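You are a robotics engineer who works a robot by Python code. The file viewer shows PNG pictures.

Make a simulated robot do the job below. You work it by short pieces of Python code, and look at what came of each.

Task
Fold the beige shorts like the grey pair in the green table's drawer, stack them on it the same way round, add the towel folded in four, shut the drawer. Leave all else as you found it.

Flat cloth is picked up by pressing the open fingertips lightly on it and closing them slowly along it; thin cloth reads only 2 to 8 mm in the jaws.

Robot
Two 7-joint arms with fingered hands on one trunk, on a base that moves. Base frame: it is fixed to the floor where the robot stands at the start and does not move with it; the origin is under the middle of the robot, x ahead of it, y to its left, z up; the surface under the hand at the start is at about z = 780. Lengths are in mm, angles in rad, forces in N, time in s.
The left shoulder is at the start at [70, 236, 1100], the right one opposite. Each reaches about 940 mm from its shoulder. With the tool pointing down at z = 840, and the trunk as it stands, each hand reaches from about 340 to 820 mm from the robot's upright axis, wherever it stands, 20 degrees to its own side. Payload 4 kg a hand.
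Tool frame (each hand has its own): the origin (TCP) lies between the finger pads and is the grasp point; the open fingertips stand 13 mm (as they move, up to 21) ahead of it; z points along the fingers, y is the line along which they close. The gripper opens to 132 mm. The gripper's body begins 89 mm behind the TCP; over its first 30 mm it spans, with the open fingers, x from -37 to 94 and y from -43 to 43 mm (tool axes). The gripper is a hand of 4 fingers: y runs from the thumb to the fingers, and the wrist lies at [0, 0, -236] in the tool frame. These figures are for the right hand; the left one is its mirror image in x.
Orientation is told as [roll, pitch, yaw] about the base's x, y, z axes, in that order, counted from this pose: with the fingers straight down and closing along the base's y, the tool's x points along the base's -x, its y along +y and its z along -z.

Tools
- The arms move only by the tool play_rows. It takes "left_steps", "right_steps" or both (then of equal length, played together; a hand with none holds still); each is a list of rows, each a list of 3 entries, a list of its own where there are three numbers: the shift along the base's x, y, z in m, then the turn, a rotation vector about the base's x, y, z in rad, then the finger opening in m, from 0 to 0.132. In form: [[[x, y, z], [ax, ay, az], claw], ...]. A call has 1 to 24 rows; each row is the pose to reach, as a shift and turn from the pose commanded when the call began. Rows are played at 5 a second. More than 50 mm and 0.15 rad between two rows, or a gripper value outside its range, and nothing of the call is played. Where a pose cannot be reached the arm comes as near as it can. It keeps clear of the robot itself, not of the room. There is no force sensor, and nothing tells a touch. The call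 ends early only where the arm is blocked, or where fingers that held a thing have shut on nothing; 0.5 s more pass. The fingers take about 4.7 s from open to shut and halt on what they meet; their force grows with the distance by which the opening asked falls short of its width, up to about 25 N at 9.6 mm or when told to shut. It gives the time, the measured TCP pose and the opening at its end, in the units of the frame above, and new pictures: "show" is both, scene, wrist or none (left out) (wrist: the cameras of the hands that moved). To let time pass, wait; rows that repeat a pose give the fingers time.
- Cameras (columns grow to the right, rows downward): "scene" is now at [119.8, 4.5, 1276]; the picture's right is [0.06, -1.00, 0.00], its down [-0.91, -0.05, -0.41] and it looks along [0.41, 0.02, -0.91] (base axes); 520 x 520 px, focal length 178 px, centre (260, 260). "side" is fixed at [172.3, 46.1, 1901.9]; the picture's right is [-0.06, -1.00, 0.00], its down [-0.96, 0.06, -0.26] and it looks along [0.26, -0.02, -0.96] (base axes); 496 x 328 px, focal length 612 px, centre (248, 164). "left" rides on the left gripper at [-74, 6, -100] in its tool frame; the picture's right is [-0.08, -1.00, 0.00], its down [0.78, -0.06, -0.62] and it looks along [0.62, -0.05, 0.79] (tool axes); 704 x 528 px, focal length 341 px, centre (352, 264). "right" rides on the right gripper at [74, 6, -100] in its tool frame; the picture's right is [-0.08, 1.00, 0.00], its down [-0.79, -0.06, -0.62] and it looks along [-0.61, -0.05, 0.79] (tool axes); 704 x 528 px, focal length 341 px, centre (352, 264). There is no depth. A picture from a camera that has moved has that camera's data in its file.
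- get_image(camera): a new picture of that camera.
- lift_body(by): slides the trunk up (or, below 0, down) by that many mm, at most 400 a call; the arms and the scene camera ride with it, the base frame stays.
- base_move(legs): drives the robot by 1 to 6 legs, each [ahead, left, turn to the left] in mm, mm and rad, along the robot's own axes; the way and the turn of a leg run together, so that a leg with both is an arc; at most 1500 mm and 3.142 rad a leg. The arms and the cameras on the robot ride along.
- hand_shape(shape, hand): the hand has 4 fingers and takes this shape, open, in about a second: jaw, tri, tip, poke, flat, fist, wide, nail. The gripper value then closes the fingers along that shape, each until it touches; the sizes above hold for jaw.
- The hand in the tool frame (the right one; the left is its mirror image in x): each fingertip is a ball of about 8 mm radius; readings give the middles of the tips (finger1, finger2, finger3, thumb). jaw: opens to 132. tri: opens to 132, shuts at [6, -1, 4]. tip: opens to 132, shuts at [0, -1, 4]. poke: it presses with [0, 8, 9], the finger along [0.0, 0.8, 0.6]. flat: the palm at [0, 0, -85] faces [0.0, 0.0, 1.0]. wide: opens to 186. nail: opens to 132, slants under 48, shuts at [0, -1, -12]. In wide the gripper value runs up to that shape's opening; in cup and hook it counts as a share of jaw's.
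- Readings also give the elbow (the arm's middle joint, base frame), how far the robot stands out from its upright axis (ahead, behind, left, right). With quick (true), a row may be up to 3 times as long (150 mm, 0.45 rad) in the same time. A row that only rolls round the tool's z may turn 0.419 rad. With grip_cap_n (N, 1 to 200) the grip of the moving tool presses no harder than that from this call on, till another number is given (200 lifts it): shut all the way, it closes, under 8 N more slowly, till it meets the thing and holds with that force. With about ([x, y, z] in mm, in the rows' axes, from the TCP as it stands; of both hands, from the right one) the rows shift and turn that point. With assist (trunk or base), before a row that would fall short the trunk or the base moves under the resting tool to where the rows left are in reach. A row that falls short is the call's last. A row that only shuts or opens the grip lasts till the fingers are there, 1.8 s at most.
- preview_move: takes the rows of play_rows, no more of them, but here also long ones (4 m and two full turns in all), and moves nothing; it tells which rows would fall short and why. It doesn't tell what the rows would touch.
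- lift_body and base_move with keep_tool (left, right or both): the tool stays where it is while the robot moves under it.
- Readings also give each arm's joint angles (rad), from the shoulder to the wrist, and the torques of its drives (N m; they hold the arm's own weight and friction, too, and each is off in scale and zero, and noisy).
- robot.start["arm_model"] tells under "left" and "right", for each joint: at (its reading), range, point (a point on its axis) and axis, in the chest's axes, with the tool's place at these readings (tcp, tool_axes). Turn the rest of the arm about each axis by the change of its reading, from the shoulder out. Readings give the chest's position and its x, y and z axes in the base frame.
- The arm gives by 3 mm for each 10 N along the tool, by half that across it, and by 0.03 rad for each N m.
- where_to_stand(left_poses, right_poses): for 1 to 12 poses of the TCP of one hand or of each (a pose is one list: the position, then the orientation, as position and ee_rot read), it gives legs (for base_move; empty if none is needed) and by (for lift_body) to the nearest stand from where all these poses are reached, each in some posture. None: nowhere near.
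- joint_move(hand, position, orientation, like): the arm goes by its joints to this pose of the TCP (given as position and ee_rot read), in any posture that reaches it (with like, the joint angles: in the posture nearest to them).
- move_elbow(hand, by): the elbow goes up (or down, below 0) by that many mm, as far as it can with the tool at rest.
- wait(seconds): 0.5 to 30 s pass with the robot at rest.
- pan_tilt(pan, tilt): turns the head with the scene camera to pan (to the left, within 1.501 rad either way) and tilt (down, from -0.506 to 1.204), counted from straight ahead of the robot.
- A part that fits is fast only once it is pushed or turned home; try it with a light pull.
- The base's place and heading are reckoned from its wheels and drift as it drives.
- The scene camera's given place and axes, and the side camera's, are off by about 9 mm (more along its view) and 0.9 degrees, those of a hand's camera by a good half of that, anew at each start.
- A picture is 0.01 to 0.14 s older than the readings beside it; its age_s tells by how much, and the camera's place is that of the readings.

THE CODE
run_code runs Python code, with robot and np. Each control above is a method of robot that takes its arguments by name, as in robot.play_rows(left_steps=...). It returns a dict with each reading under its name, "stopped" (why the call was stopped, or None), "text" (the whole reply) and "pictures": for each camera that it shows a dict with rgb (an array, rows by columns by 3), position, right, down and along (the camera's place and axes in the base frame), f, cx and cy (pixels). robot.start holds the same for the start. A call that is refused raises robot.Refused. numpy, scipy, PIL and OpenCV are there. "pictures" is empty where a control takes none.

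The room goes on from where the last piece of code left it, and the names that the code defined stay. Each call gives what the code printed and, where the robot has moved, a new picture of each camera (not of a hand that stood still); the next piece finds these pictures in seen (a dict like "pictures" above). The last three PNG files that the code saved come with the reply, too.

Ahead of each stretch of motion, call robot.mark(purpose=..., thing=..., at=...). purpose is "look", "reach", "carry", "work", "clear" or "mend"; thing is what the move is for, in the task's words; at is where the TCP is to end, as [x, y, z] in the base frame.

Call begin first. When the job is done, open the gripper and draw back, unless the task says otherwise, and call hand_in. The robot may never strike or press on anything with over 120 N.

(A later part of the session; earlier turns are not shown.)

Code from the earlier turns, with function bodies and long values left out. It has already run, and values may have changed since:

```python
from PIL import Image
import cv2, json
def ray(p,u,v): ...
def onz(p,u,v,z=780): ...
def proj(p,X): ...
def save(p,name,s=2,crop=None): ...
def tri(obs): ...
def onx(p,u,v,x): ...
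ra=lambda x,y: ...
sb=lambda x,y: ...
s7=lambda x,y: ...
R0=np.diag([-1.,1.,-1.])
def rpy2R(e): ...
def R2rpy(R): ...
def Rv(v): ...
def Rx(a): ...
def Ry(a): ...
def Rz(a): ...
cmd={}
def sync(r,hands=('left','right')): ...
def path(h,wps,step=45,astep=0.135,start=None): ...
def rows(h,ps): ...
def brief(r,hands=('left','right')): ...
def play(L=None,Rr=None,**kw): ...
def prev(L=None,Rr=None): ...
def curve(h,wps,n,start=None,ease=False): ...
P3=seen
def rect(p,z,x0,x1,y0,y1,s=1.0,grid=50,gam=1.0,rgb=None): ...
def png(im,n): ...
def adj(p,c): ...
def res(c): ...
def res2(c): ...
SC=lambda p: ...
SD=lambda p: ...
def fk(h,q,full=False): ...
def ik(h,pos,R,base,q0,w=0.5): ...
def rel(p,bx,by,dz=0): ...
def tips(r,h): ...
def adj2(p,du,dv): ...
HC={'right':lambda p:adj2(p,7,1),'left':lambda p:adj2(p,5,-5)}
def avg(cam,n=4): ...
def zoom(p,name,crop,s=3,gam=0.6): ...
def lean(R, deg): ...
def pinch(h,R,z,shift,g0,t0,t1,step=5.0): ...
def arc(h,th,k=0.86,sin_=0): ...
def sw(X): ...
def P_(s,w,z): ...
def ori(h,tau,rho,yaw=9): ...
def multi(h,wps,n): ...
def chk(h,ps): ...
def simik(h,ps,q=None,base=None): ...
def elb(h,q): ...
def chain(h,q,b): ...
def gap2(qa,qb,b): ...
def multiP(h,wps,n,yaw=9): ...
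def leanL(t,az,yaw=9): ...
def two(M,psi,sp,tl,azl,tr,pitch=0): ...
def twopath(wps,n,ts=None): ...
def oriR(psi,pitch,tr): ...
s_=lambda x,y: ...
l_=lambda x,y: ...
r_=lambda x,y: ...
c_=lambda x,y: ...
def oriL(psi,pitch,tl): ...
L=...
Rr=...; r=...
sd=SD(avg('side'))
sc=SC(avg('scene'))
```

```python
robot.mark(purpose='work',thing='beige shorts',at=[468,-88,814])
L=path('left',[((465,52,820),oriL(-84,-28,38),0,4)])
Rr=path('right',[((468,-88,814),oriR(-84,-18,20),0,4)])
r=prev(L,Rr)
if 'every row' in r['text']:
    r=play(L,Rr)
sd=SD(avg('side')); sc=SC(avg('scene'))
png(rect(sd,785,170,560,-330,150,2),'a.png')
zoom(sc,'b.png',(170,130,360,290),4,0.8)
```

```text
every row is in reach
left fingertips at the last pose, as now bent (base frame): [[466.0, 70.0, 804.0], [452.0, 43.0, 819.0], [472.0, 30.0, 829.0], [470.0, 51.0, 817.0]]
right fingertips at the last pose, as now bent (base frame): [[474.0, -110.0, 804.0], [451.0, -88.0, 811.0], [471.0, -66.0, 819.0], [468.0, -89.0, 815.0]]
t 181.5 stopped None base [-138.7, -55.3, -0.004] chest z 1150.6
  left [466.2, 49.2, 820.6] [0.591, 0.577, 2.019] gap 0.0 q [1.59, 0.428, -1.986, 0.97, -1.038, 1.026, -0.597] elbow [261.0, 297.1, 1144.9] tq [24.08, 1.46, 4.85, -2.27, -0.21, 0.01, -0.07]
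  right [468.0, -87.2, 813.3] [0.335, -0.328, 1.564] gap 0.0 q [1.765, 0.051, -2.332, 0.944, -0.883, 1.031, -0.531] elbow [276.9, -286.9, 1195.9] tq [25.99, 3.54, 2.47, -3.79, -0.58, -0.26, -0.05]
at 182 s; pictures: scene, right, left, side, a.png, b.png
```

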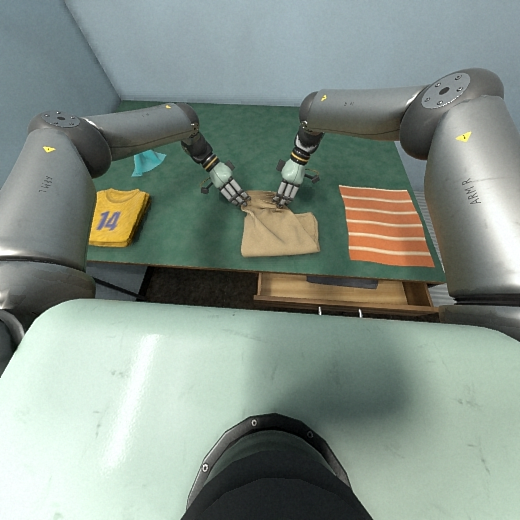

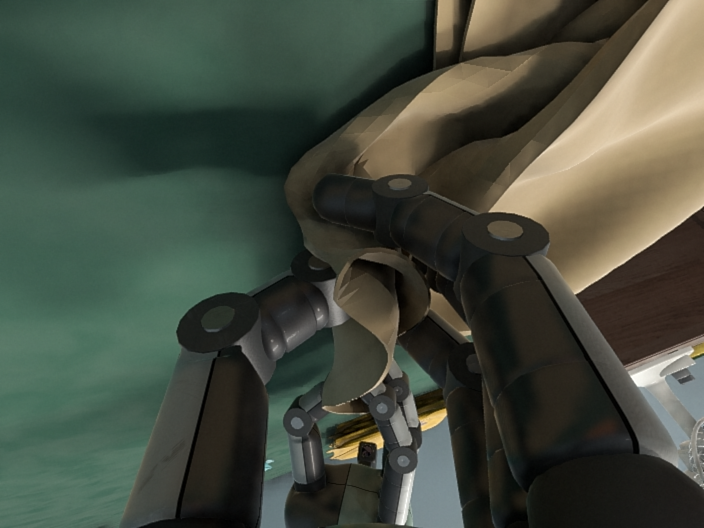

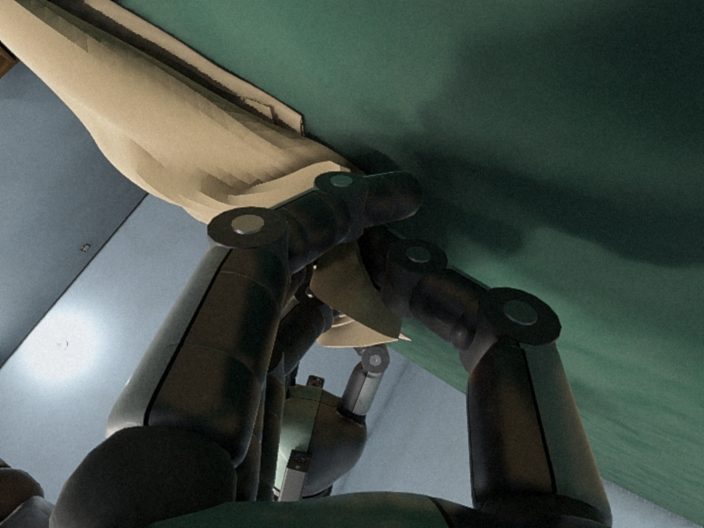

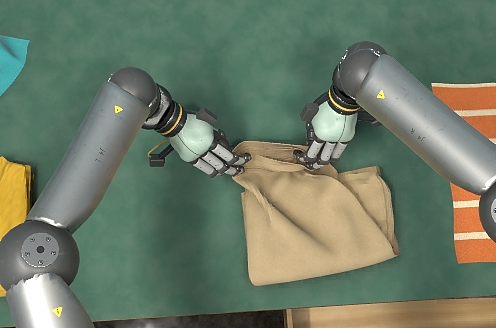

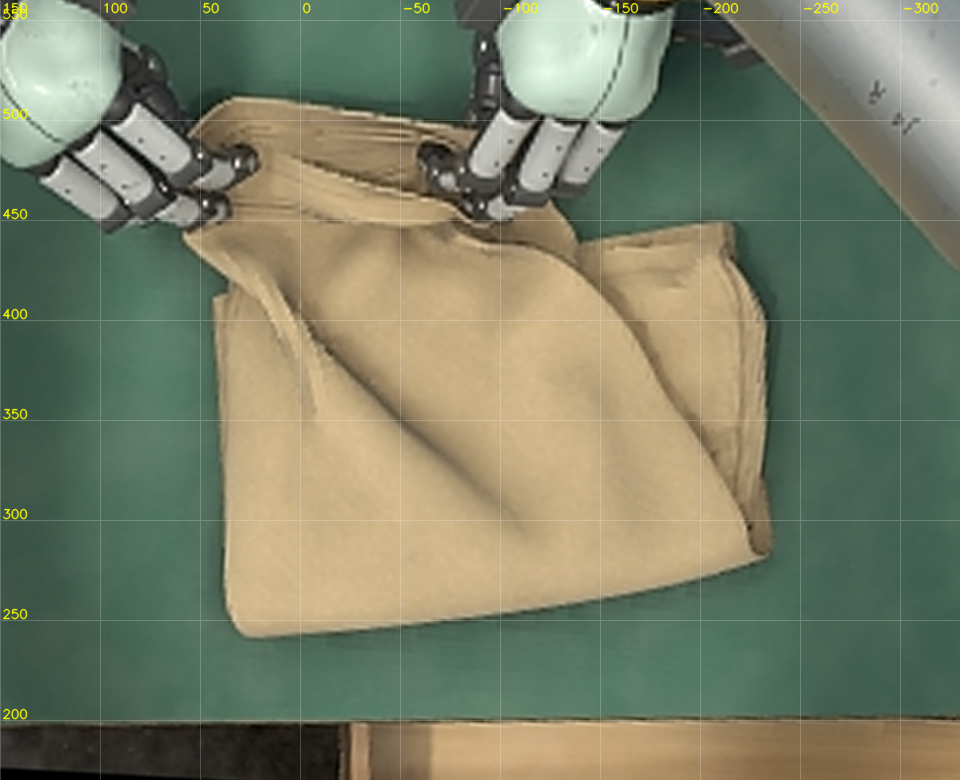

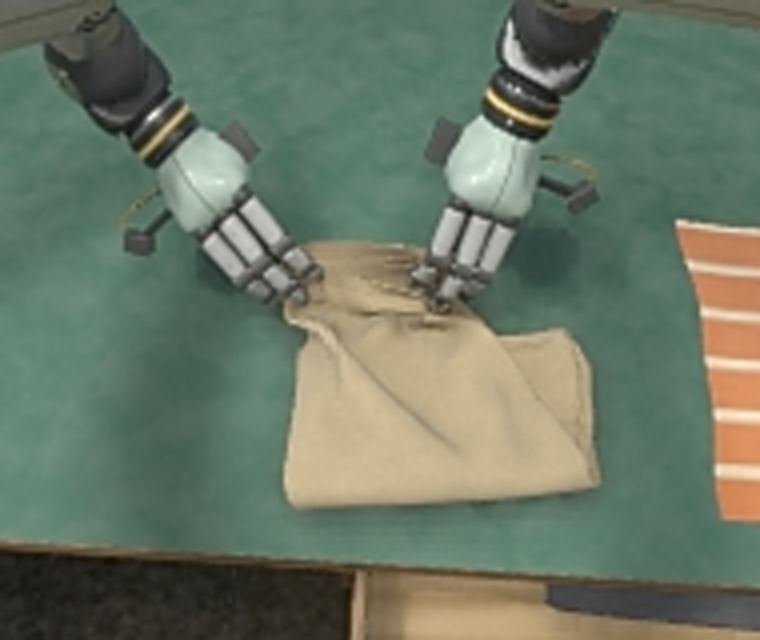

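```python
robot.mark(purpose='clear',thing='beige shorts',at=[510,110,900])
RL=oriL(-84,-28,38); RR=oriR(-84,-18,20)
L=path('left',[((477,53,824),RL,40,7)])
L+=curve('left',[((505,68,838),oriL(-84,-22,36),44),((530,100,875),oriL(-84,-12,30),46),((520,150,930),oriL(-84,-4,22),46)],8,start=L[-1])
Rr=path('right',[((480,-89,817),oriR(-84,-15,20),40,7)])
Rr+=curve('right',[((510,-96,829),oriR(-84,-6,20),44),((540,-125,866),oriR(-84,2,20),46),((525,-200,930),oriR(-84,2,18),46)],8,start=Rr[-1])
chk('left',L);chk('right',Rr)
r=prev(L,Rr)
if 'every row' in r['text']:
    r=play(L,Rr)
sd=SD(avg('side')); sc=SC(avg('scene'))
png(rect(sd,785,170,560,-330,150,2),'a.png')
zoom(sc,'b.png',(170,130,360,290),4,0.8)
```

```text
left 15 max step 25.4 0.067
right 15 max step 29.2 0.078
every row is in reach
left fingertips at the last pose, as now bent (base frame): [[528.0, 171.0, 922.0], [508.0, 144.0, 922.0], [523.0, 126.0, 934.0], [525.0, 149.0, 929.0]]
right fingertips at the last pose, as now bent (base frame): [[534.0, -222.0, 923.0], [510.0, -200.0, 921.0], [525.0, -178.0, 935.0], [524.0, -201.0, 930.0]]
t 185.7 stopped None base [-138.7, -55.3, -0.004] chest z 1149.8
  left [520.9, 148.2, 930.0] [0.078, 0.386, 1.707] gap 45.9 q [1.965, 0.531, -2.135, 1.166, -1.105, 0.775, -0.707] elbow [228.0, 331.0, 1255.0] tq [23.26, -3.4, 6.78, -2.94, 0.48, 0.22, -0.14]
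  right [525.4, -200.9, 929.8] [-0.038, -0.319, 1.686] gap 45.3 q [2.037, 0.396, -2.25, 1.248, -0.922, 0.754, -0.688] elbow [235.1, -403.9, 1280.0] tq [24.65, -1.5, 5.97, -3.17, 0.32, 0.16, -0.11]
at 186 s; pictures: scene, right, left, side, a.png, b.png
```

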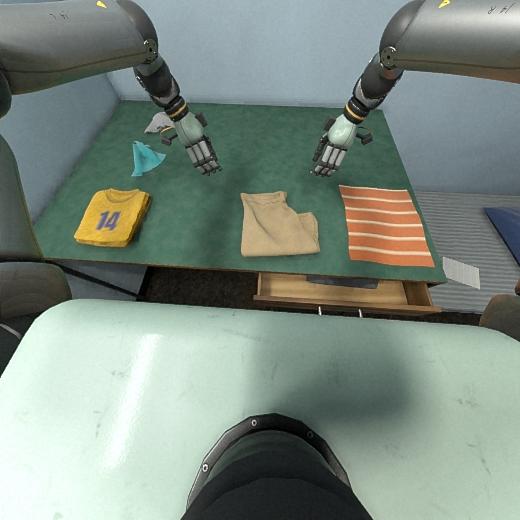

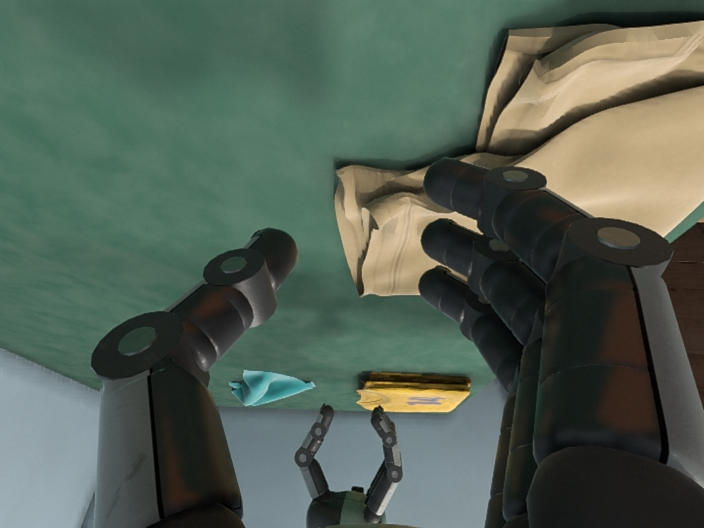

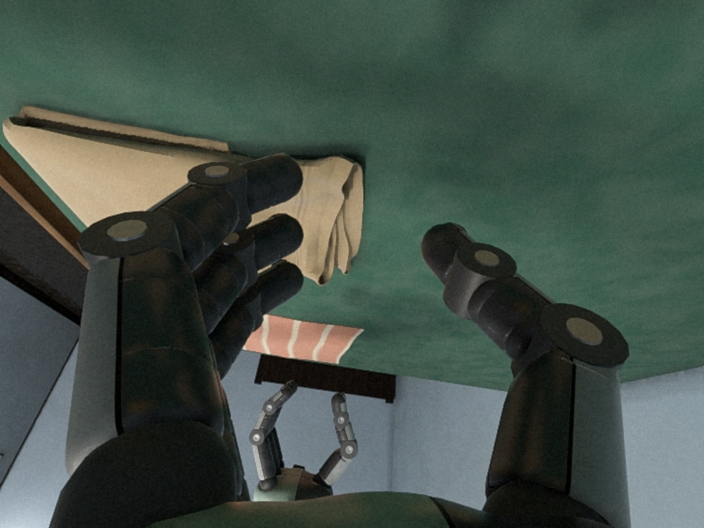

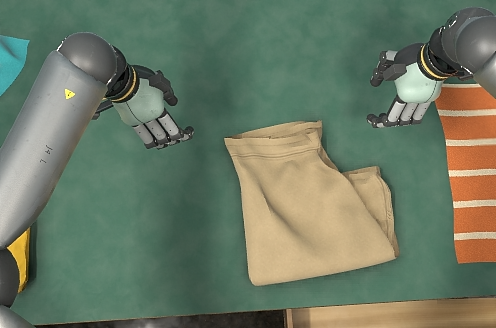

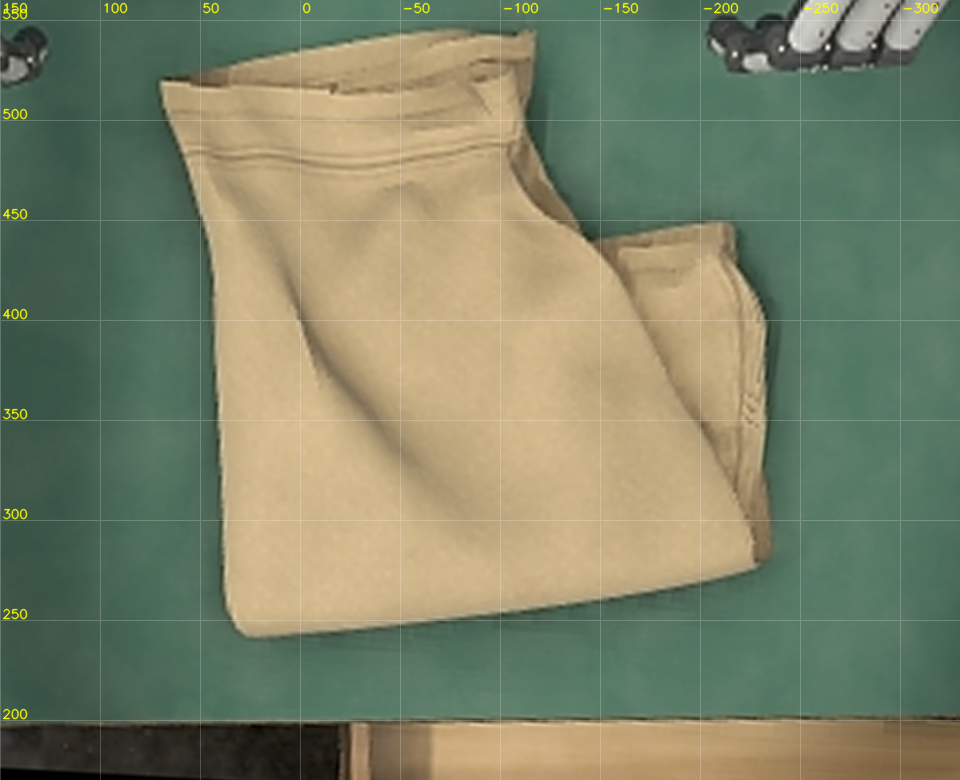

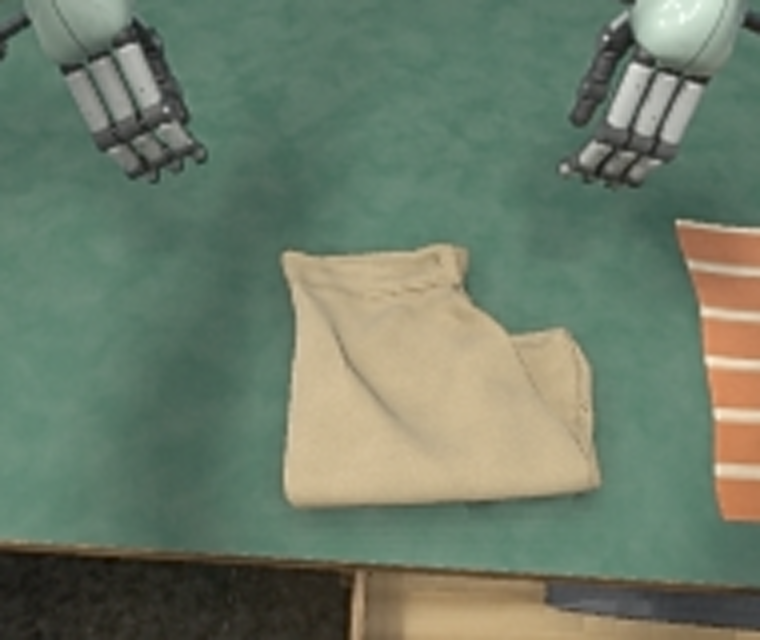

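```python
import os
for k in ['S','P','P1','P2','P3','P5','P6','P7','P8','P9']:
    v=globals()[k]
    if 'rgb' in v: print(k,'pic',np.round(v['position']))
    elif 'pictures' in v: print(k,{c:np.round(p['position']).tolist() for c,p in v['pictures'].items()})
    else: print(k,{c:np.round(p['position']).tolist() for c,p in v.items() if isinstance(p,dict) and 'position' in p})
```

```text
S {'scene': [120.0, 4.0, 1276.0], 'right': [465.0, -147.0, 1084.0], 'left': [513.0, 214.0, 1039.0], 'side': [172.0, 46.0, 1902.0]}
P {'scene': [120.0, 4.0, 1276.0], 'right': [465.0, -147.0, 1084.0], 'left': [513.0, 214.0, 1039.0], 'side': [172.0, 46.0, 1902.0]}
P1 {'scene': [-324.0, -76.0, 1276.0], 'right': [22.0, -224.0, 1085.0], 'left': [68.0, 137.0, 1040.0], 'side': [172.0, 46.0, 1902.0]}
P2 {'scene': [-324.0, -76.0, 1277.0], 'right': [7.0, -239.0, 787.0], 'left': [69.0, 137.0, 1040.0], 'side': [172.0, 46.0, 1902.0]}
P3 {'scene': [-325.0, -76.0, 1276.0], 'right': [-191.0, -240.0, 751.0], 'left': [69.0, 136.0, 1040.0], 'side': [172.0, 46.0, 1902.0]}
P5 {'scene': [-323.0, -76.0, 1276.0], 'right': [28.0, -310.0, 960.0], 'left': [69.0, 137.0, 1040.0], 'side': [172.0, 46.0, 1902.0]}
P6 {'scene': [25.0, -3.0, 1376.0], 'right': [376.0, -238.0, 1060.0], 'left': [416.0, 209.0, 1140.0], 'side': [172.0, 46.0, 1902.0]}
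P7 {'scene': [24.0, -4.0, 1377.0], 'right': [337.0, -216.0, 937.0], 'left': [291.0, 176.0, 935.0], 'side': [172.0, 46.0, 1902.0]}
P8 {'scene': [24.0, -3.0, 1377.0], 'right': [327.0, -195.0, 895.0], 'left': [294.0, 160.0, 897.0], 'side': [172.0, 46.0, 1902.0]}
P9 {'scene': [24.0, -4.0, 1376.0], 'right': [333.0, -208.0, 905.0], 'left': [303.0, 159.0, 927.0], 'side': [172.0, 46.0, 1902.0]}
at 186 s; pictures: none, as the robot has not moved
```

```python
print(os.listdir('pics')[:40],len(os.listdir('pics')))
g=P3['scene'] if 'scene' in P3 else P3['pictures']['scene']
png(rect(SC(g),680,-200,260,-620,-100,1.8,50,0.6),'a.png')
g2=P3['right']
zoom(g2,'b.png',(0,0,704,528),1.3,0.6)
```

```text
['213_right.png', '222_right.json', '220_scene.json', '001_scene.png', '371_right.json', '312_left.png', '273_left.json', '021_right.json', '183_side.png', '090_scene.png', '257_scene.png', '460_side.png', '265_left.png', '137_side.png', '321_scene.png', '336_scene.png', '371_left.png', '092_side.json', '297_scene.json', '291_scene.json', '245_scene.png', '282_side.json', '229_right.json', '325_scene.png', '450_side.json', '252_side.png', '106_side.png', '015_scene.json', '268_side.json', '454_scene.json', '328_left.png', '299_scene.png', '065_left.png', '197_scene.json', '378_side.json', '385_left.json', '077_left.png', '053_scene.png', '398_side.json', '001_right.png'] 1128
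at 186 s; pictures: a.png, b.png
```

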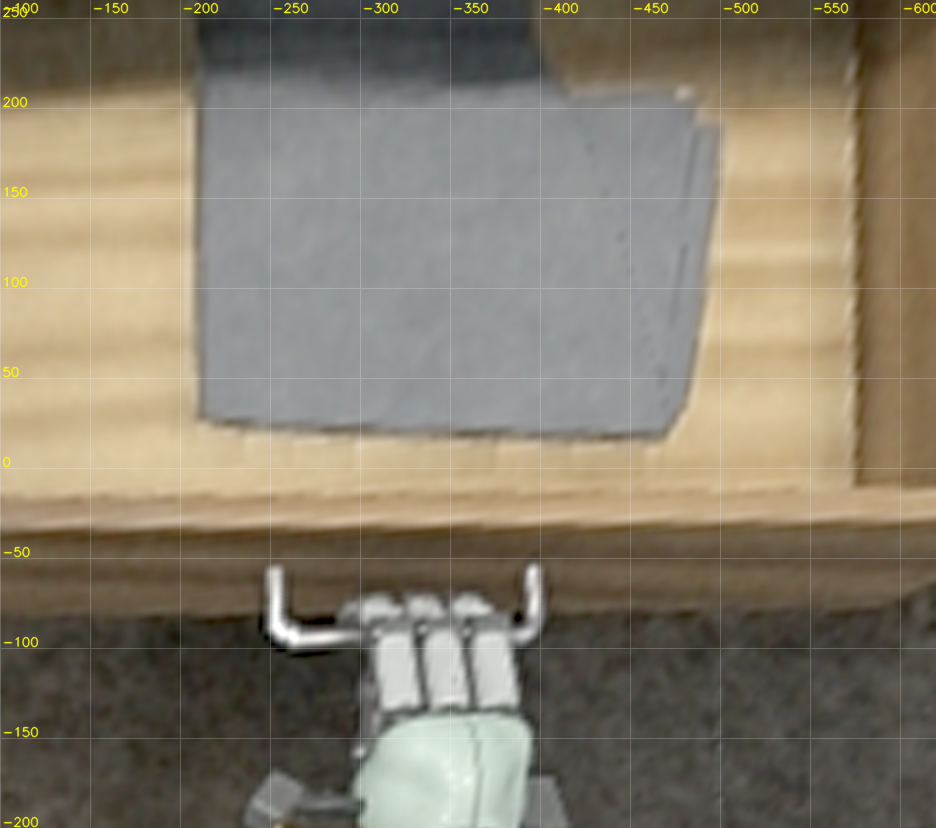

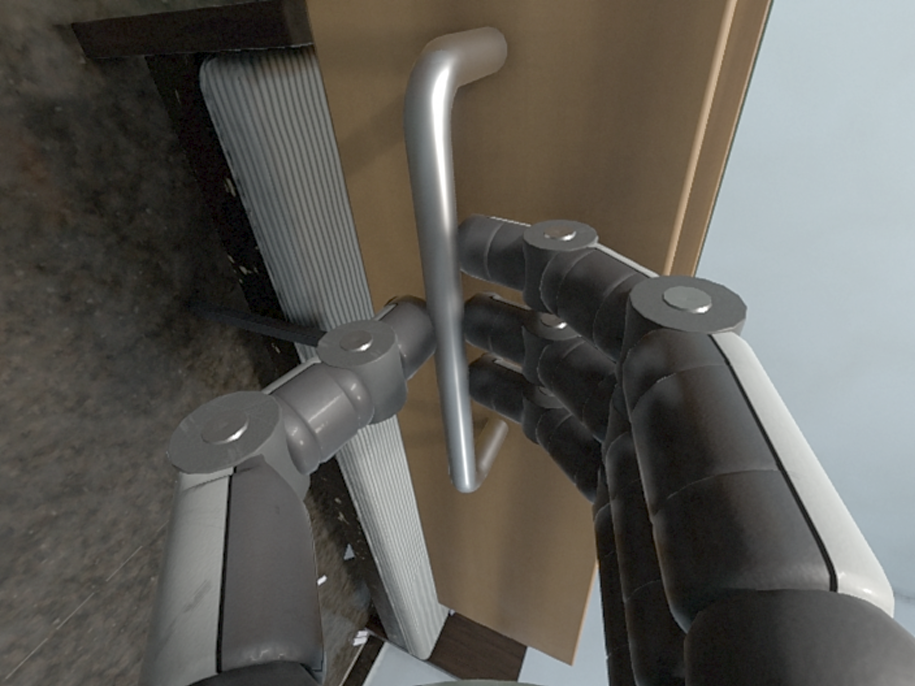

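```python
import json,glob
fs=sorted(glob.glob('pics/*_scene.png'))[:22]
ims=[]
for f in fs:
    j=json.load(open(f.replace('.png','.json')))
    im=np.array(Image.open(f).convert('RGB'))[100:360,200:460].copy()
    cv2.putText(im,os.path.basename(f)[:3],(5,15),0,0.6,(255,255,0),2); ims.append(im)
print(j.keys())
ims+= [np.zeros_like(ims[0])]*(24-len(ims))
png(np.vstack([np.hstack(ims[i*6:(i+1)*6]) for i in range(4)]),'a.png')
```

```text
dict_keys(['position', 'right', 'down', 'along', 'f', 'cx', 'cy', 'age_s'])
at 186 s; pictures: a.png
```

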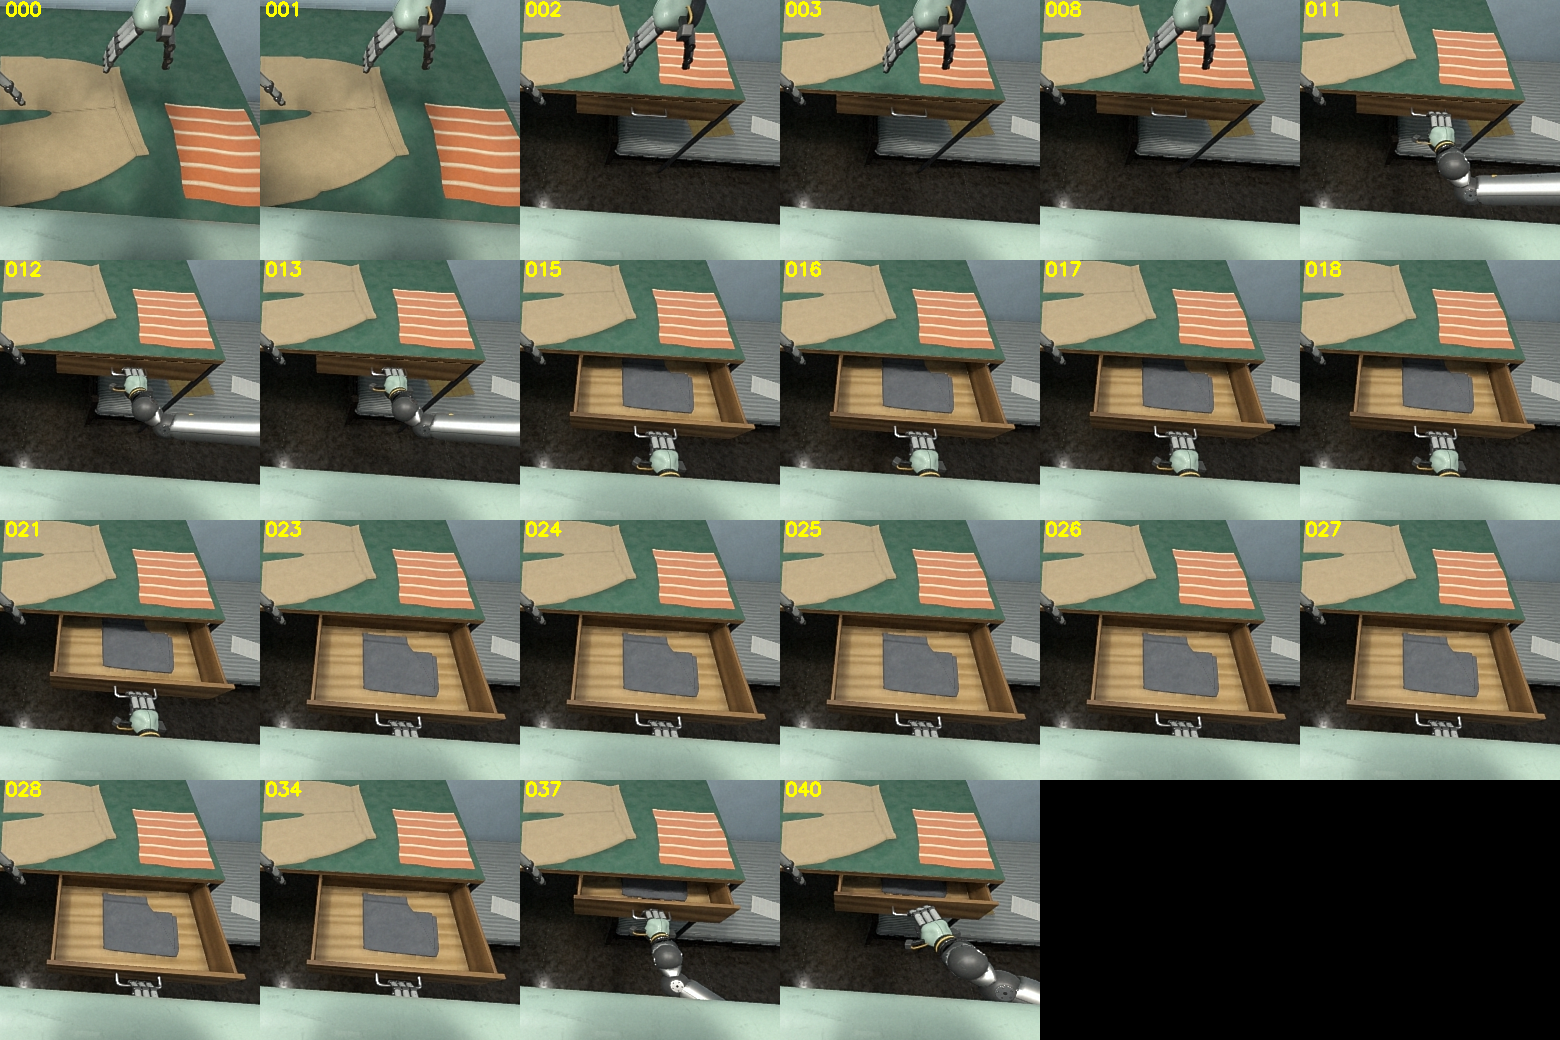

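```python
def loadp(n,c='scene'):
    j=json.load(open(f'pics/{n:03d}_{c}.json')); j['rgb']=np.array(Image.open(f'pics/{n:03d}_{c}.png').convert('RGB')); return j
gs=[loadp(n) for n in (23,24,25,26,27)]
G=dict(gs[0]); G['rgb']=np.mean([x['rgb'].astype(float) for x in gs],0).astype(np.uint8)
A=rect(SC(G),675,-130,270,-560,-160,1.8,50,0.6)
sc=SC(avg('scene'))
B=rect(sc,790,190,590,-310,90,1.8,50,0.9)
png(np.hstack([A,B]),'a.png')
```

```text
at 186 s; pictures: a.png
```

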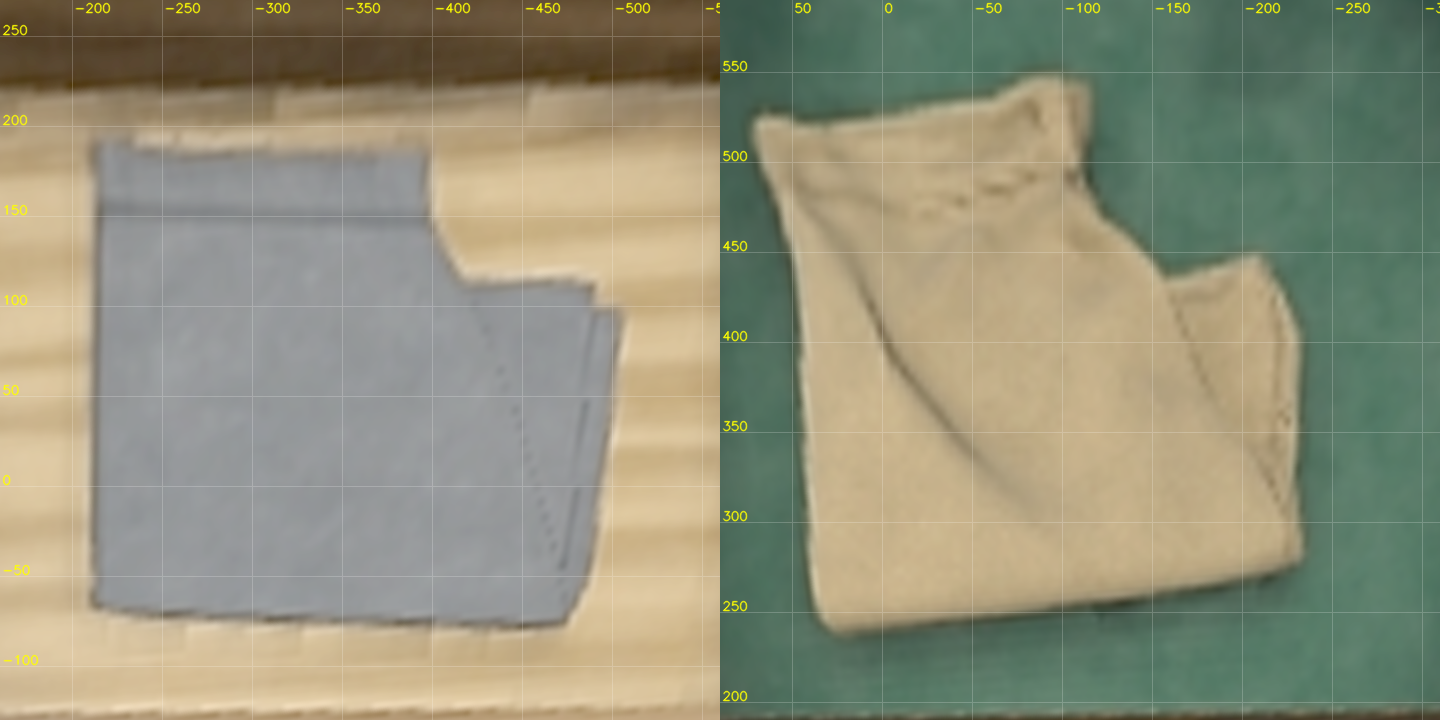

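```python
np.set_printoptions(suppress=True,linewidth=160)
def show(h,ps,base,q=None,every=2):
    o=simik(h,ps,q=q,base=base)
    for i,(qq,e) in enumerate(o):
        if i%every==0 or i==len(o)-1 or e>3: print(i,np.round(ps[i][0]),np.round(qq,2),round(e,1))
    return o[-1][0]
B1=(-420,-100,0,1150)
dB=np.array([-420+138.7,-100+55.3,0])
stR=(cmd['right'][0]+dB,cmd['right'][1],46); stL=(cmd['left'][0]+dB,cmd['left'][1],46)
Rh2=Ry(-65)@Rz(90)@R0
print(np.round(Rh2,2))
ps=curve('right',[((130,-290,880),Ry(-25)@Rz(92)@R0,46),((30,-310,775),Ry(-58)@Rz(90)@R0,46),((8,-313,730),Rh2,46)],12,start=stR)
ps+=path('right',[((68,-313,702),Rh2,46),((-204,-313,702),Rh2,0),((-245,-313,722),Rh2,46)],start=ps[-1])
q=show('right',ps,B1)
```

```text
[[-0.  -0.4  0.9]
 [-1.   0.   0. ]
 [-0.  -0.9 -0.4]]
0 [ 220. -256.  923.] [ 2.1  0.5 -2.2  1.5 -0.9  0.6 -0.6] 0.0
2 [ 174. -275.  905.] [ 2.2  0.6 -2.2  1.9 -0.9  0.2 -0.4] 0.0
4 [ 131. -290.  881.] [ 2.2  0.6 -2.3  2.1 -1.  -0.2 -0.2] 0.0
6 [  93. -299.  851.] [ 2.1  0.7 -2.4  2.4 -0.9 -0.6 -0.1] 0.0
8 [  56. -306.  812.] [ 1.9  0.6 -2.5  2.5 -1.1 -1.2  0.2] 0.1
10 [  23. -311.  763.] [ 1.5  0.6 -2.5  2.4 -0.9 -1.7  0.1] 0.0
12 [  38. -313.  716.] [ 1.4  0.5 -2.5  2.2 -1.1 -1.8  0.3] 0.0
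14 [  29. -313.  702.] [ 1.3  0.5 -2.5  2.1 -1.2 -1.9  0.4] 0.0
16 [ -49. -313.  702.] [ 1.2  0.5 -2.5  2.3 -0.9 -2.   0.1] 16.4
17 [ -87. -313.  702.] [ 1.2  0.5 -2.5  2.3 -0.9 -2.   0.1] 38.5
18 [-126. -313.  702.] [ 1.2  0.6 -2.5  2.4 -0.8 -2.   0. ] 60.8
19 [-165. -313.  702.] [ 1.1  0.6 -2.5  2.4 -0.8 -2.   0. ] 83.3
20 [-204. -313.  702.] [ 1.1  0.6 -2.5  2.4 -0.8 -2.  -0. ] 105.8
21 [-224. -313.  712.] [ 1.1  0.6 -2.5  2.5 -0.8 -2.  -0. ] 118.7
22 [-245. -313.  722.] [ 1.1  0.6 -2.5  2.5 -0.8 -2.  -0. ] 132.3
at 186 s; pictures: none, as the robot has not moved
```

```python
def prevB(dB,L=None,Rr=None):
    f=lambda ps:None if ps is None else [(p-dB,R,g) for p,R,g in ps]
    return prev(f(L),f(Rr))
for bx in (-420,-450):
  dB=np.array([bx+138.7,-100+55.3,0]); stR=(cmd['right'][0]+dB,cmd['right'][1],46)
  for pit in (65,55,45):
    Rh2=Ry(-pit)@Rz(90)@R0; z=Rh2[:,2]; H=np.array([68,-313,702.])
    ps=curve('right',[((130,-290,880),Ry(-25)@Rz(92)@R0,46),(H-95*z+[20,0,20],Ry(-pit+7)@Rz(90)@R0,46),(H-60*z,Rh2,46)],11,start=stR)
    ps+=path('right',[(H,Rh2,46),((-204,-313,702),Rh2,0),(np.array([-204,-313,702])-45*z,Rh2,46)],start=ps[-1])
    print(bx,pit,len(ps)); r=prevB(dB,None,ps)
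```

```text
-420 65 22
right hand would fall short: row 9, 10, 11, 12, 16, 17, 18, 19, 20, 21, 22 (row 9: joint 4, 5 at its end (1 is at the shoulder); short by 34.0 mm and 0.105 rad; another posture of the arm reaches the last pose; with assist the robot looks for a place from which the rows are in reach)
right fingertips at the last pose, as now bent (base frame): [[28.0, -292.0, 690.0], [29.0, -269.0, 690.0], [29.0, -246.0, 690.0], [54.0, -269.0, 749.0]]
-420 55 22
right hand would fall short: row 9, 13, 18, 19, 20, 21, 22 (row 9: joint 4, 5 at its end (1 is at the shoulder); short by 12.0 mm and 0.035 rad; the last pose is in reach with the trunk moved by 50.0 mm; with assist the robot looks for a place from which the rows are in reach)
right fingertips at the last pose, as now bent (base frame): [[27.0, -292.0, 699.0], [28.0, -269.0, 698.0], [28.0, -246.0, 698.0], [63.0, -269.0, 752.0]]
-420 45 22
right hand would fall short: row 11, 18, 19, 20, 21, 22 (row 11: joint 3 at its end (1 is at the shoulder); short by 7.0 mm and 0.017 rad; the last pose is in reach with the trunk moved by 100.0 mm; with assist the robot looks for a place from which the rows are in reach)
right fingertips at the last pose, as now bent (base frame): [[28.0, -292.0, 708.0], [28.0, -269.0, 707.0], [28.0, -246.0, 707.0], [72.0, -269.0, 754.0]]
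-450 65 22
right hand would fall short: row 17, 18, 19, 20, 21, 22 (row 17: joint 3, 6 at its end (1 is at the shoulder); short by 21.0 mm and 0.0 rad; another posture of the arm reaches the last pose; with assist the robot looks for a place from which the rows are in reach)
right fingertips at the last pose, as now bent (base frame): [[58.0, -292.0, 690.0], [59.0, -269.0, 690.0], [59.0, -246.0, 690.0], [84.0, -269.0, 749.0]]
-450 55 22
right hand would fall short: row 10, 21, 22 (row 10: joint 3 at its end (1 is at the shoulder); short by 9.0 mm and 0.035 rad; the last pose is in reach with the trunk moved by 50.0 mm; with assist the robot looks for a place from which the rows are in reach)
right fingertips at the last pose, as now bent (base frame): [[57.0, -292.0, 699.0], [58.0, -269.0, 698.0], [58.0, -246.0, 698.0], [93.0, -269.0, 752.0]]
-450 45 22
right hand would fall short: row 19, 20, 21, 22 (row 19: joint 5, 7 at its end (1 is at the shoulder); short by 30.0 mm and 0.017 rad; the last pose is in reach with the trunk moved by 100.0 mm; with assist the robot looks for a place from which the rows are in reach)
right fingertips at the last pose, as now bent (base frame): [[58.0, -292.0, 708.0], [58.0, -269.0, 707.0], [58.0, -246.0, 707.0], [102.0, -269.0, 754.0]]
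at 186 s; pictures: scene, side
```

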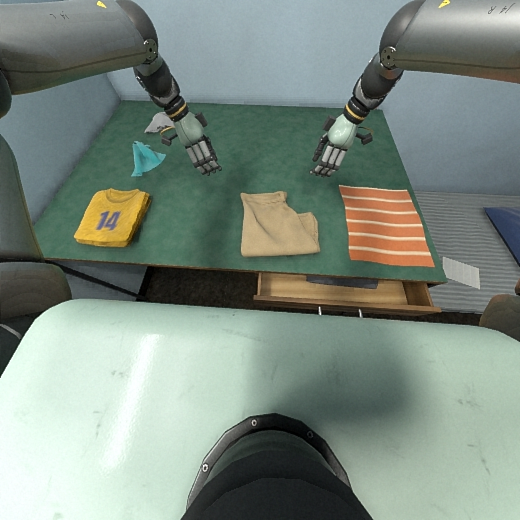

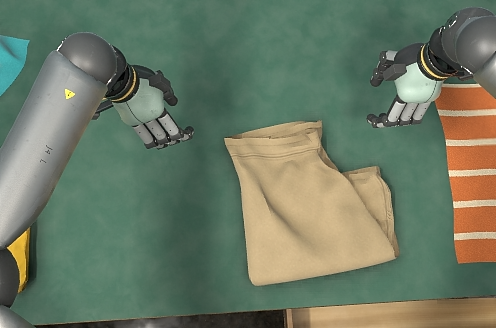

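```python
sc=SC(avg('scene'))
png(rect(sc,765,40,260,-640,20,2,50,0.7),'a.png')
for bx,by in ((-420,-100),(-420,-70)):
  dB=np.array([bx+138.7,by+55.3,0]); stR=(cmd['right'][0]+dB,cmd['right'][1],46)
  for pit in (0,-10,-20):
    ps=curve('right',[((140,-305,850),oriR(-89,0,4),50),((114,-315,790),oriR(-90,0,0),52),((114,-315,750),oriR(-90,0,0),52)],8,start=stR)
    ps+=path('right',[((-158,-315,750),oriR(-90,pit,0),0),((-158,-315,800),oriR(-90,pit,0),46)],start=ps[-1])
    print(bx,by,pit,len(ps)); r=prevB(dB,None,ps)
```

```text
-420 -100 0 17
right hand would fall short: row 15, 16, 17 (row 15: joint 4, 5 at its end (1 is at the shoulder); short by 29.0 mm and 0.0 rad; the last pose is in reach with the trunk moved by 100.0 mm; with assist the robot looks for a place from which the rows are in reach)
right fingertips at the last pose, as now bent (base frame): [[93.0, -294.0, 794.0], [93.0, -271.0, 793.0], [93.0, -248.0, 793.0], [157.0, -271.0, 796.0]]
-420 -100 -10 17
right hand would fall short: row 17 (row 17: joint 4, 5 at its end (1 is at the shoulder); short by 26.0 mm and 0.0 rad; the last pose is in reach with the trunk moved by 50.0 mm; with assist the robot looks for a place from which the rows are in reach)
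right fingertips at the last pose, as now bent (base frame): [[92.0, -294.0, 800.0], [92.0, -271.0, 799.0], [92.0, -248.0, 799.0], [156.0, -271.0, 790.0]]
-420 -100 -20 17
every row is in reach
right fingertips at the last pose, as now bent (base frame): [[93.0, -294.0, 805.0], [93.0, -271.0, 804.0], [93.0, -248.0, 804.0], [153.0, -271.0, 784.0]]
-420 -70 0 17
right hand would fall short: row 15, 16, 17 (row 15: joint 4, 5 at its end (1 is at the shoulder); short by 29.0 mm and 0.0 rad; the last pose is in reach with the trunk moved by 100.0 mm; with assist the robot looks for a place from which the rows are in reach)
right fingertips at the last pose, as now bent (base frame): [[93.0, -324.0, 794.0], [93.0, -301.0, 793.0], [93.0, -278.0, 793.0], [157.0, -301.0, 796.0]]
-420 -70 -10 17
right hand would fall short: row 17 (row 17: joint 4, 5 at its end (1 is at the shoulder); short by 26.0 mm and 0.0 rad; the last pose is in reach with the trunk moved by 50.0 mm; with assist the robot looks for a place from which the rows are in reach)
right fingertips at the last pose, as now bent (base frame): [[92.0, -324.0, 800.0], [92.0, -301.0, 799.0], [92.0, -278.0, 799.0], [156.0, -301.0, 790.0]]
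-420 -70 -20 17
every row is in reach
right fingertips at the last pose, as now bent (base frame): [[93.0, -324.0, 805.0], [93.0, -301.0, 804.0], [93.0, -278.0, 804.0], [153.0, -301.0, 784.0]]
at 186 s; pictures: scene, side, a.png
```

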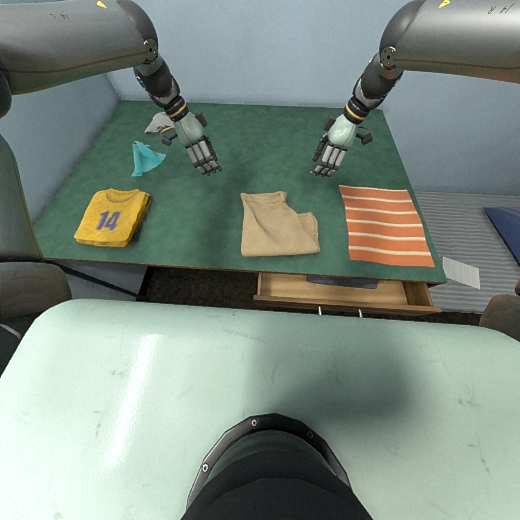

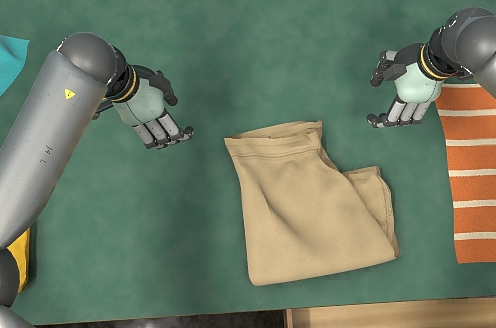

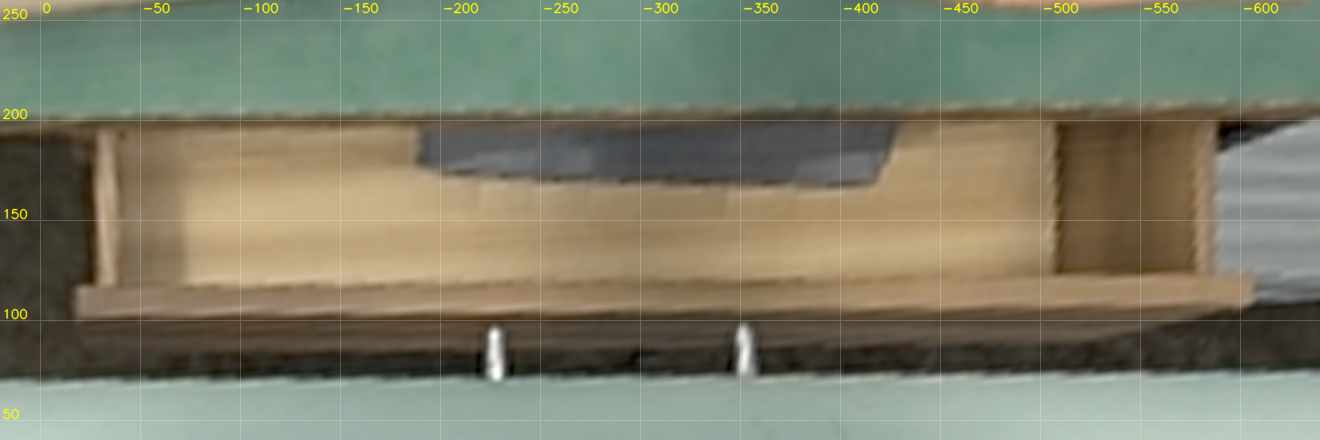

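```python
for bx,by in ((-420,-100),(-430,-110)):
  dB=np.array([bx+138.7,by+55.3,0]); stR=(cmd['right'][0]+dB,cmd['right'][1],46); stL=(cmd['left'][0]+dB,cmd['left'][1],46)
  Rr=path('right',[((285,-178,850),oriR(-82,8,0),56),((285,-178,793),oriR(-82,8,0),56),((312,-174,793),oriR(-82,8,0),0),((300,-174,1040),oriR(-82,8,0),0)],start=stR)
  L=path('left',[((260,-8,850),oriL(-82,8,0),56),((260,-8,793),oriL(-82,8,0),56),((287,-4,793),oriL(-82,8,0),0),((275,-4,1040),oriL(-82,8,0),0)],start=stL)
  print(bx,by,len(L),len(Rr)); r=prevB(dB,L,Rr)
```

```text
-420 -100 13 12
every row is in reach
left fingertips at the last pose, as now bent (base frame): [[525.0, 58.0, 1031.0], [528.0, 35.0, 1031.0], [530.0, 12.0, 1031.0], [589.0, 44.0, 1042.0]]
right fingertips at the last pose, as now bent (base frame): [[555.0, -157.0, 1030.0], [552.0, -134.0, 1029.0], [549.0, -111.0, 1029.0], [615.0, -125.0, 1040.0]]
-430 -110 13 12
left hand would fall short: row 13 (row 13: the arm would meet the other arm; short by 4.0 mm and 0.0 rad; another posture of the arm reaches the last pose; with assist the robot looks for a place from which the rows are in reach)
right hand would fall short: row 12, 13 (row 12: joint 3 at its end (1 is at the shoulder); short by 18.0 mm and 0.0 rad; another posture of the arm reaches the last pose; with assist the robot looks for a place from which the rows are in reach)
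left fingertips at the last pose, as now bent (base frame): [[535.0, 68.0, 1031.0], [538.0, 45.0, 1031.0], [540.0, 22.0, 1031.0], [599.0, 54.0, 1042.0]]
right fingertips at the last pose, as now bent (base frame): [[565.0, -147.0, 1030.0], [562.0, -124.0, 1029.0], [559.0, -101.0, 1029.0], [625.0, -115.0, 1040.0]]
at 186 s; pictures: scene, side
```

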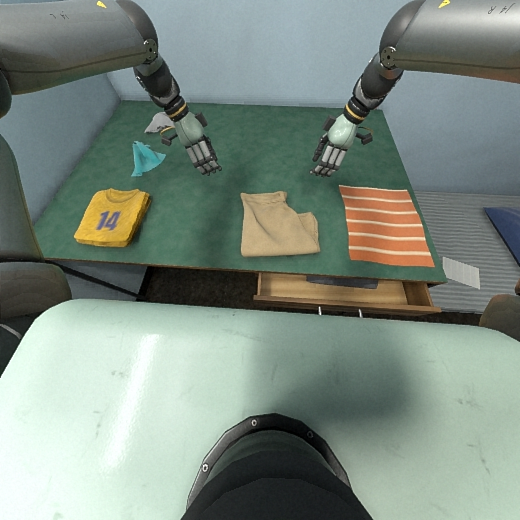

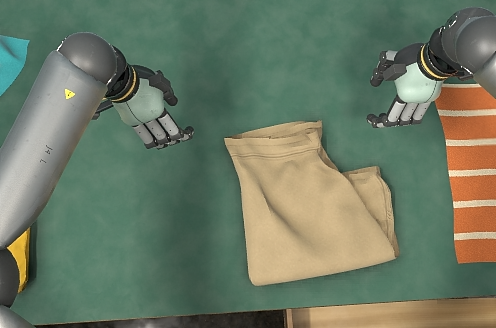

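```python
robot.mark(purpose='reach',thing='drawer',at=[112,-315,750])
r=robot.base_move(legs=[[-277,-49,0.004]]); sync(r); brief(r)
sd=SD(avg('side')); sc=SC(avg('scene'))
png(rect(sc,765,40,260,-640,20,2,50,0.7),'a.png')
```

```text
t 188.3 stopped None base [-415.3, -101.2, 0.0] chest z 1149.7
  left [242.2, 101.3, 930.1] [0.079, 0.388, 1.709] gap 45.9 q [1.965, 0.529, -2.135, 1.164, -1.105, 0.775, -0.707] elbow [-50.9, 283.9, 1255.0] tq [23.31, -3.41, 6.6, -3.33, 0.49, 0.29, -0.2]
  right [247.1, -247.3, 929.9] [-0.038, -0.318, 1.69] gap 45.3 q [2.037, 0.396, -2.248, 1.248, -0.923, 0.754, -0.688] elbow [-43.1, -451.0, 1281.0] tq [24.12, -1.5, 5.95, -3.26, 0.45, 0.15, -0.09]
at 188 s; pictures: scene, right, left, side, a.png
```

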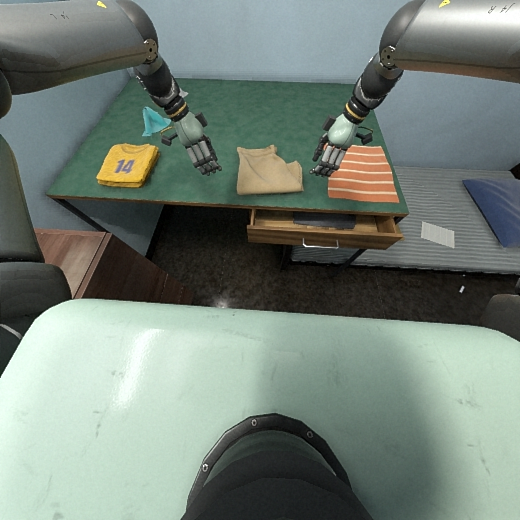

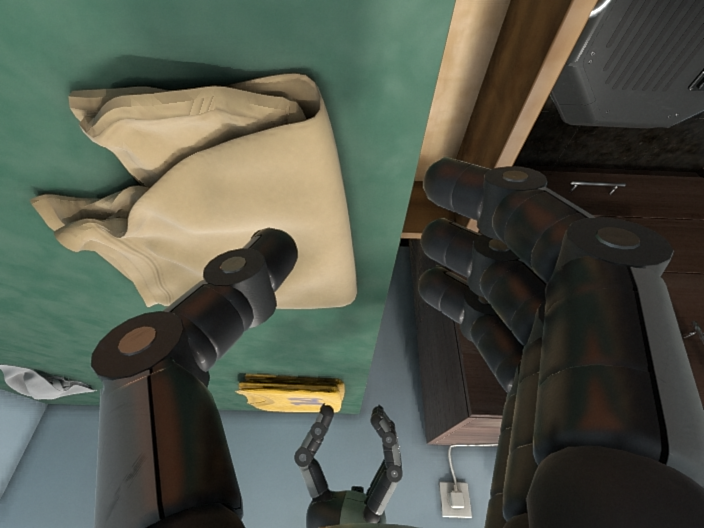

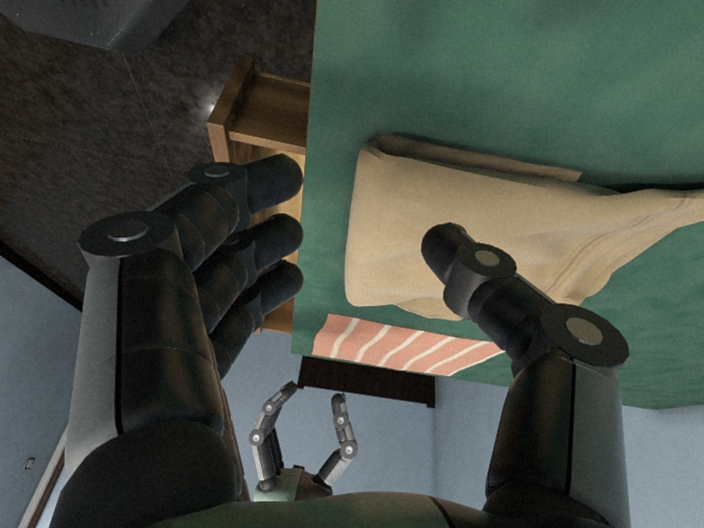

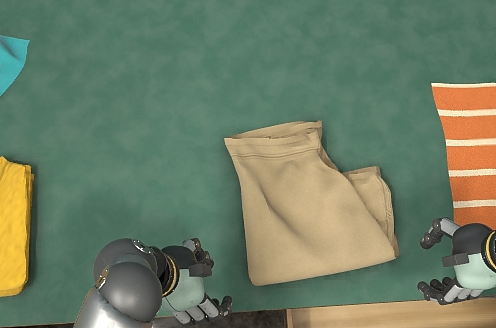

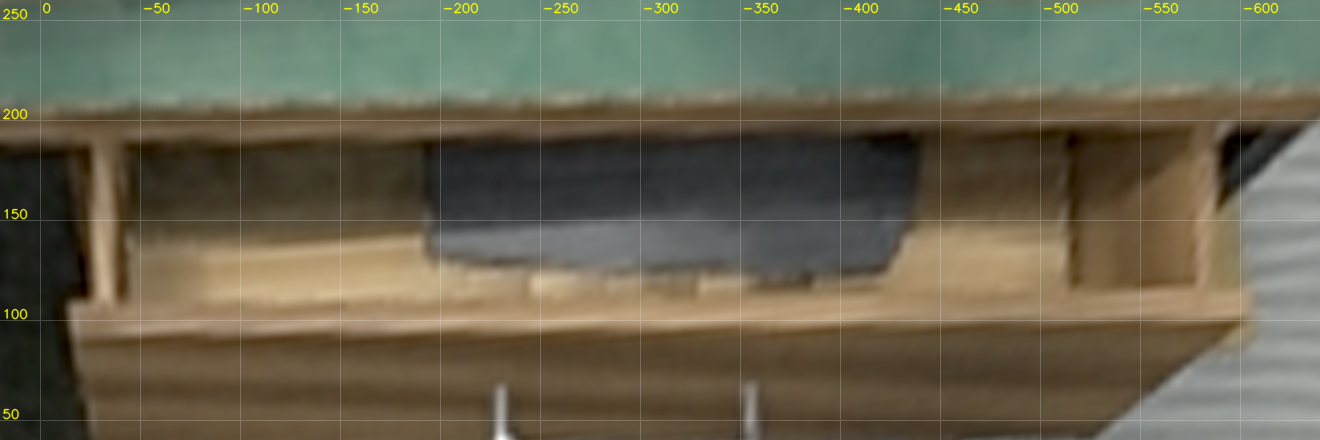

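```python
pl=HC['left'](avg('left')); pr=HC['right'](avg('right'))
zoom(pl,'a.png',(180,30,440,220),4,0.6)
zoom(pr,'b.png',(200,0,620,240),3,0.7)
zoom(sc,'c.png',(225,135,415,260),6,0.7)
PL1,PR1,SC1,SD1=pl,pr,sc,sd
```

```text
at 188 s; pictures: a.png, b.png, c.png
```

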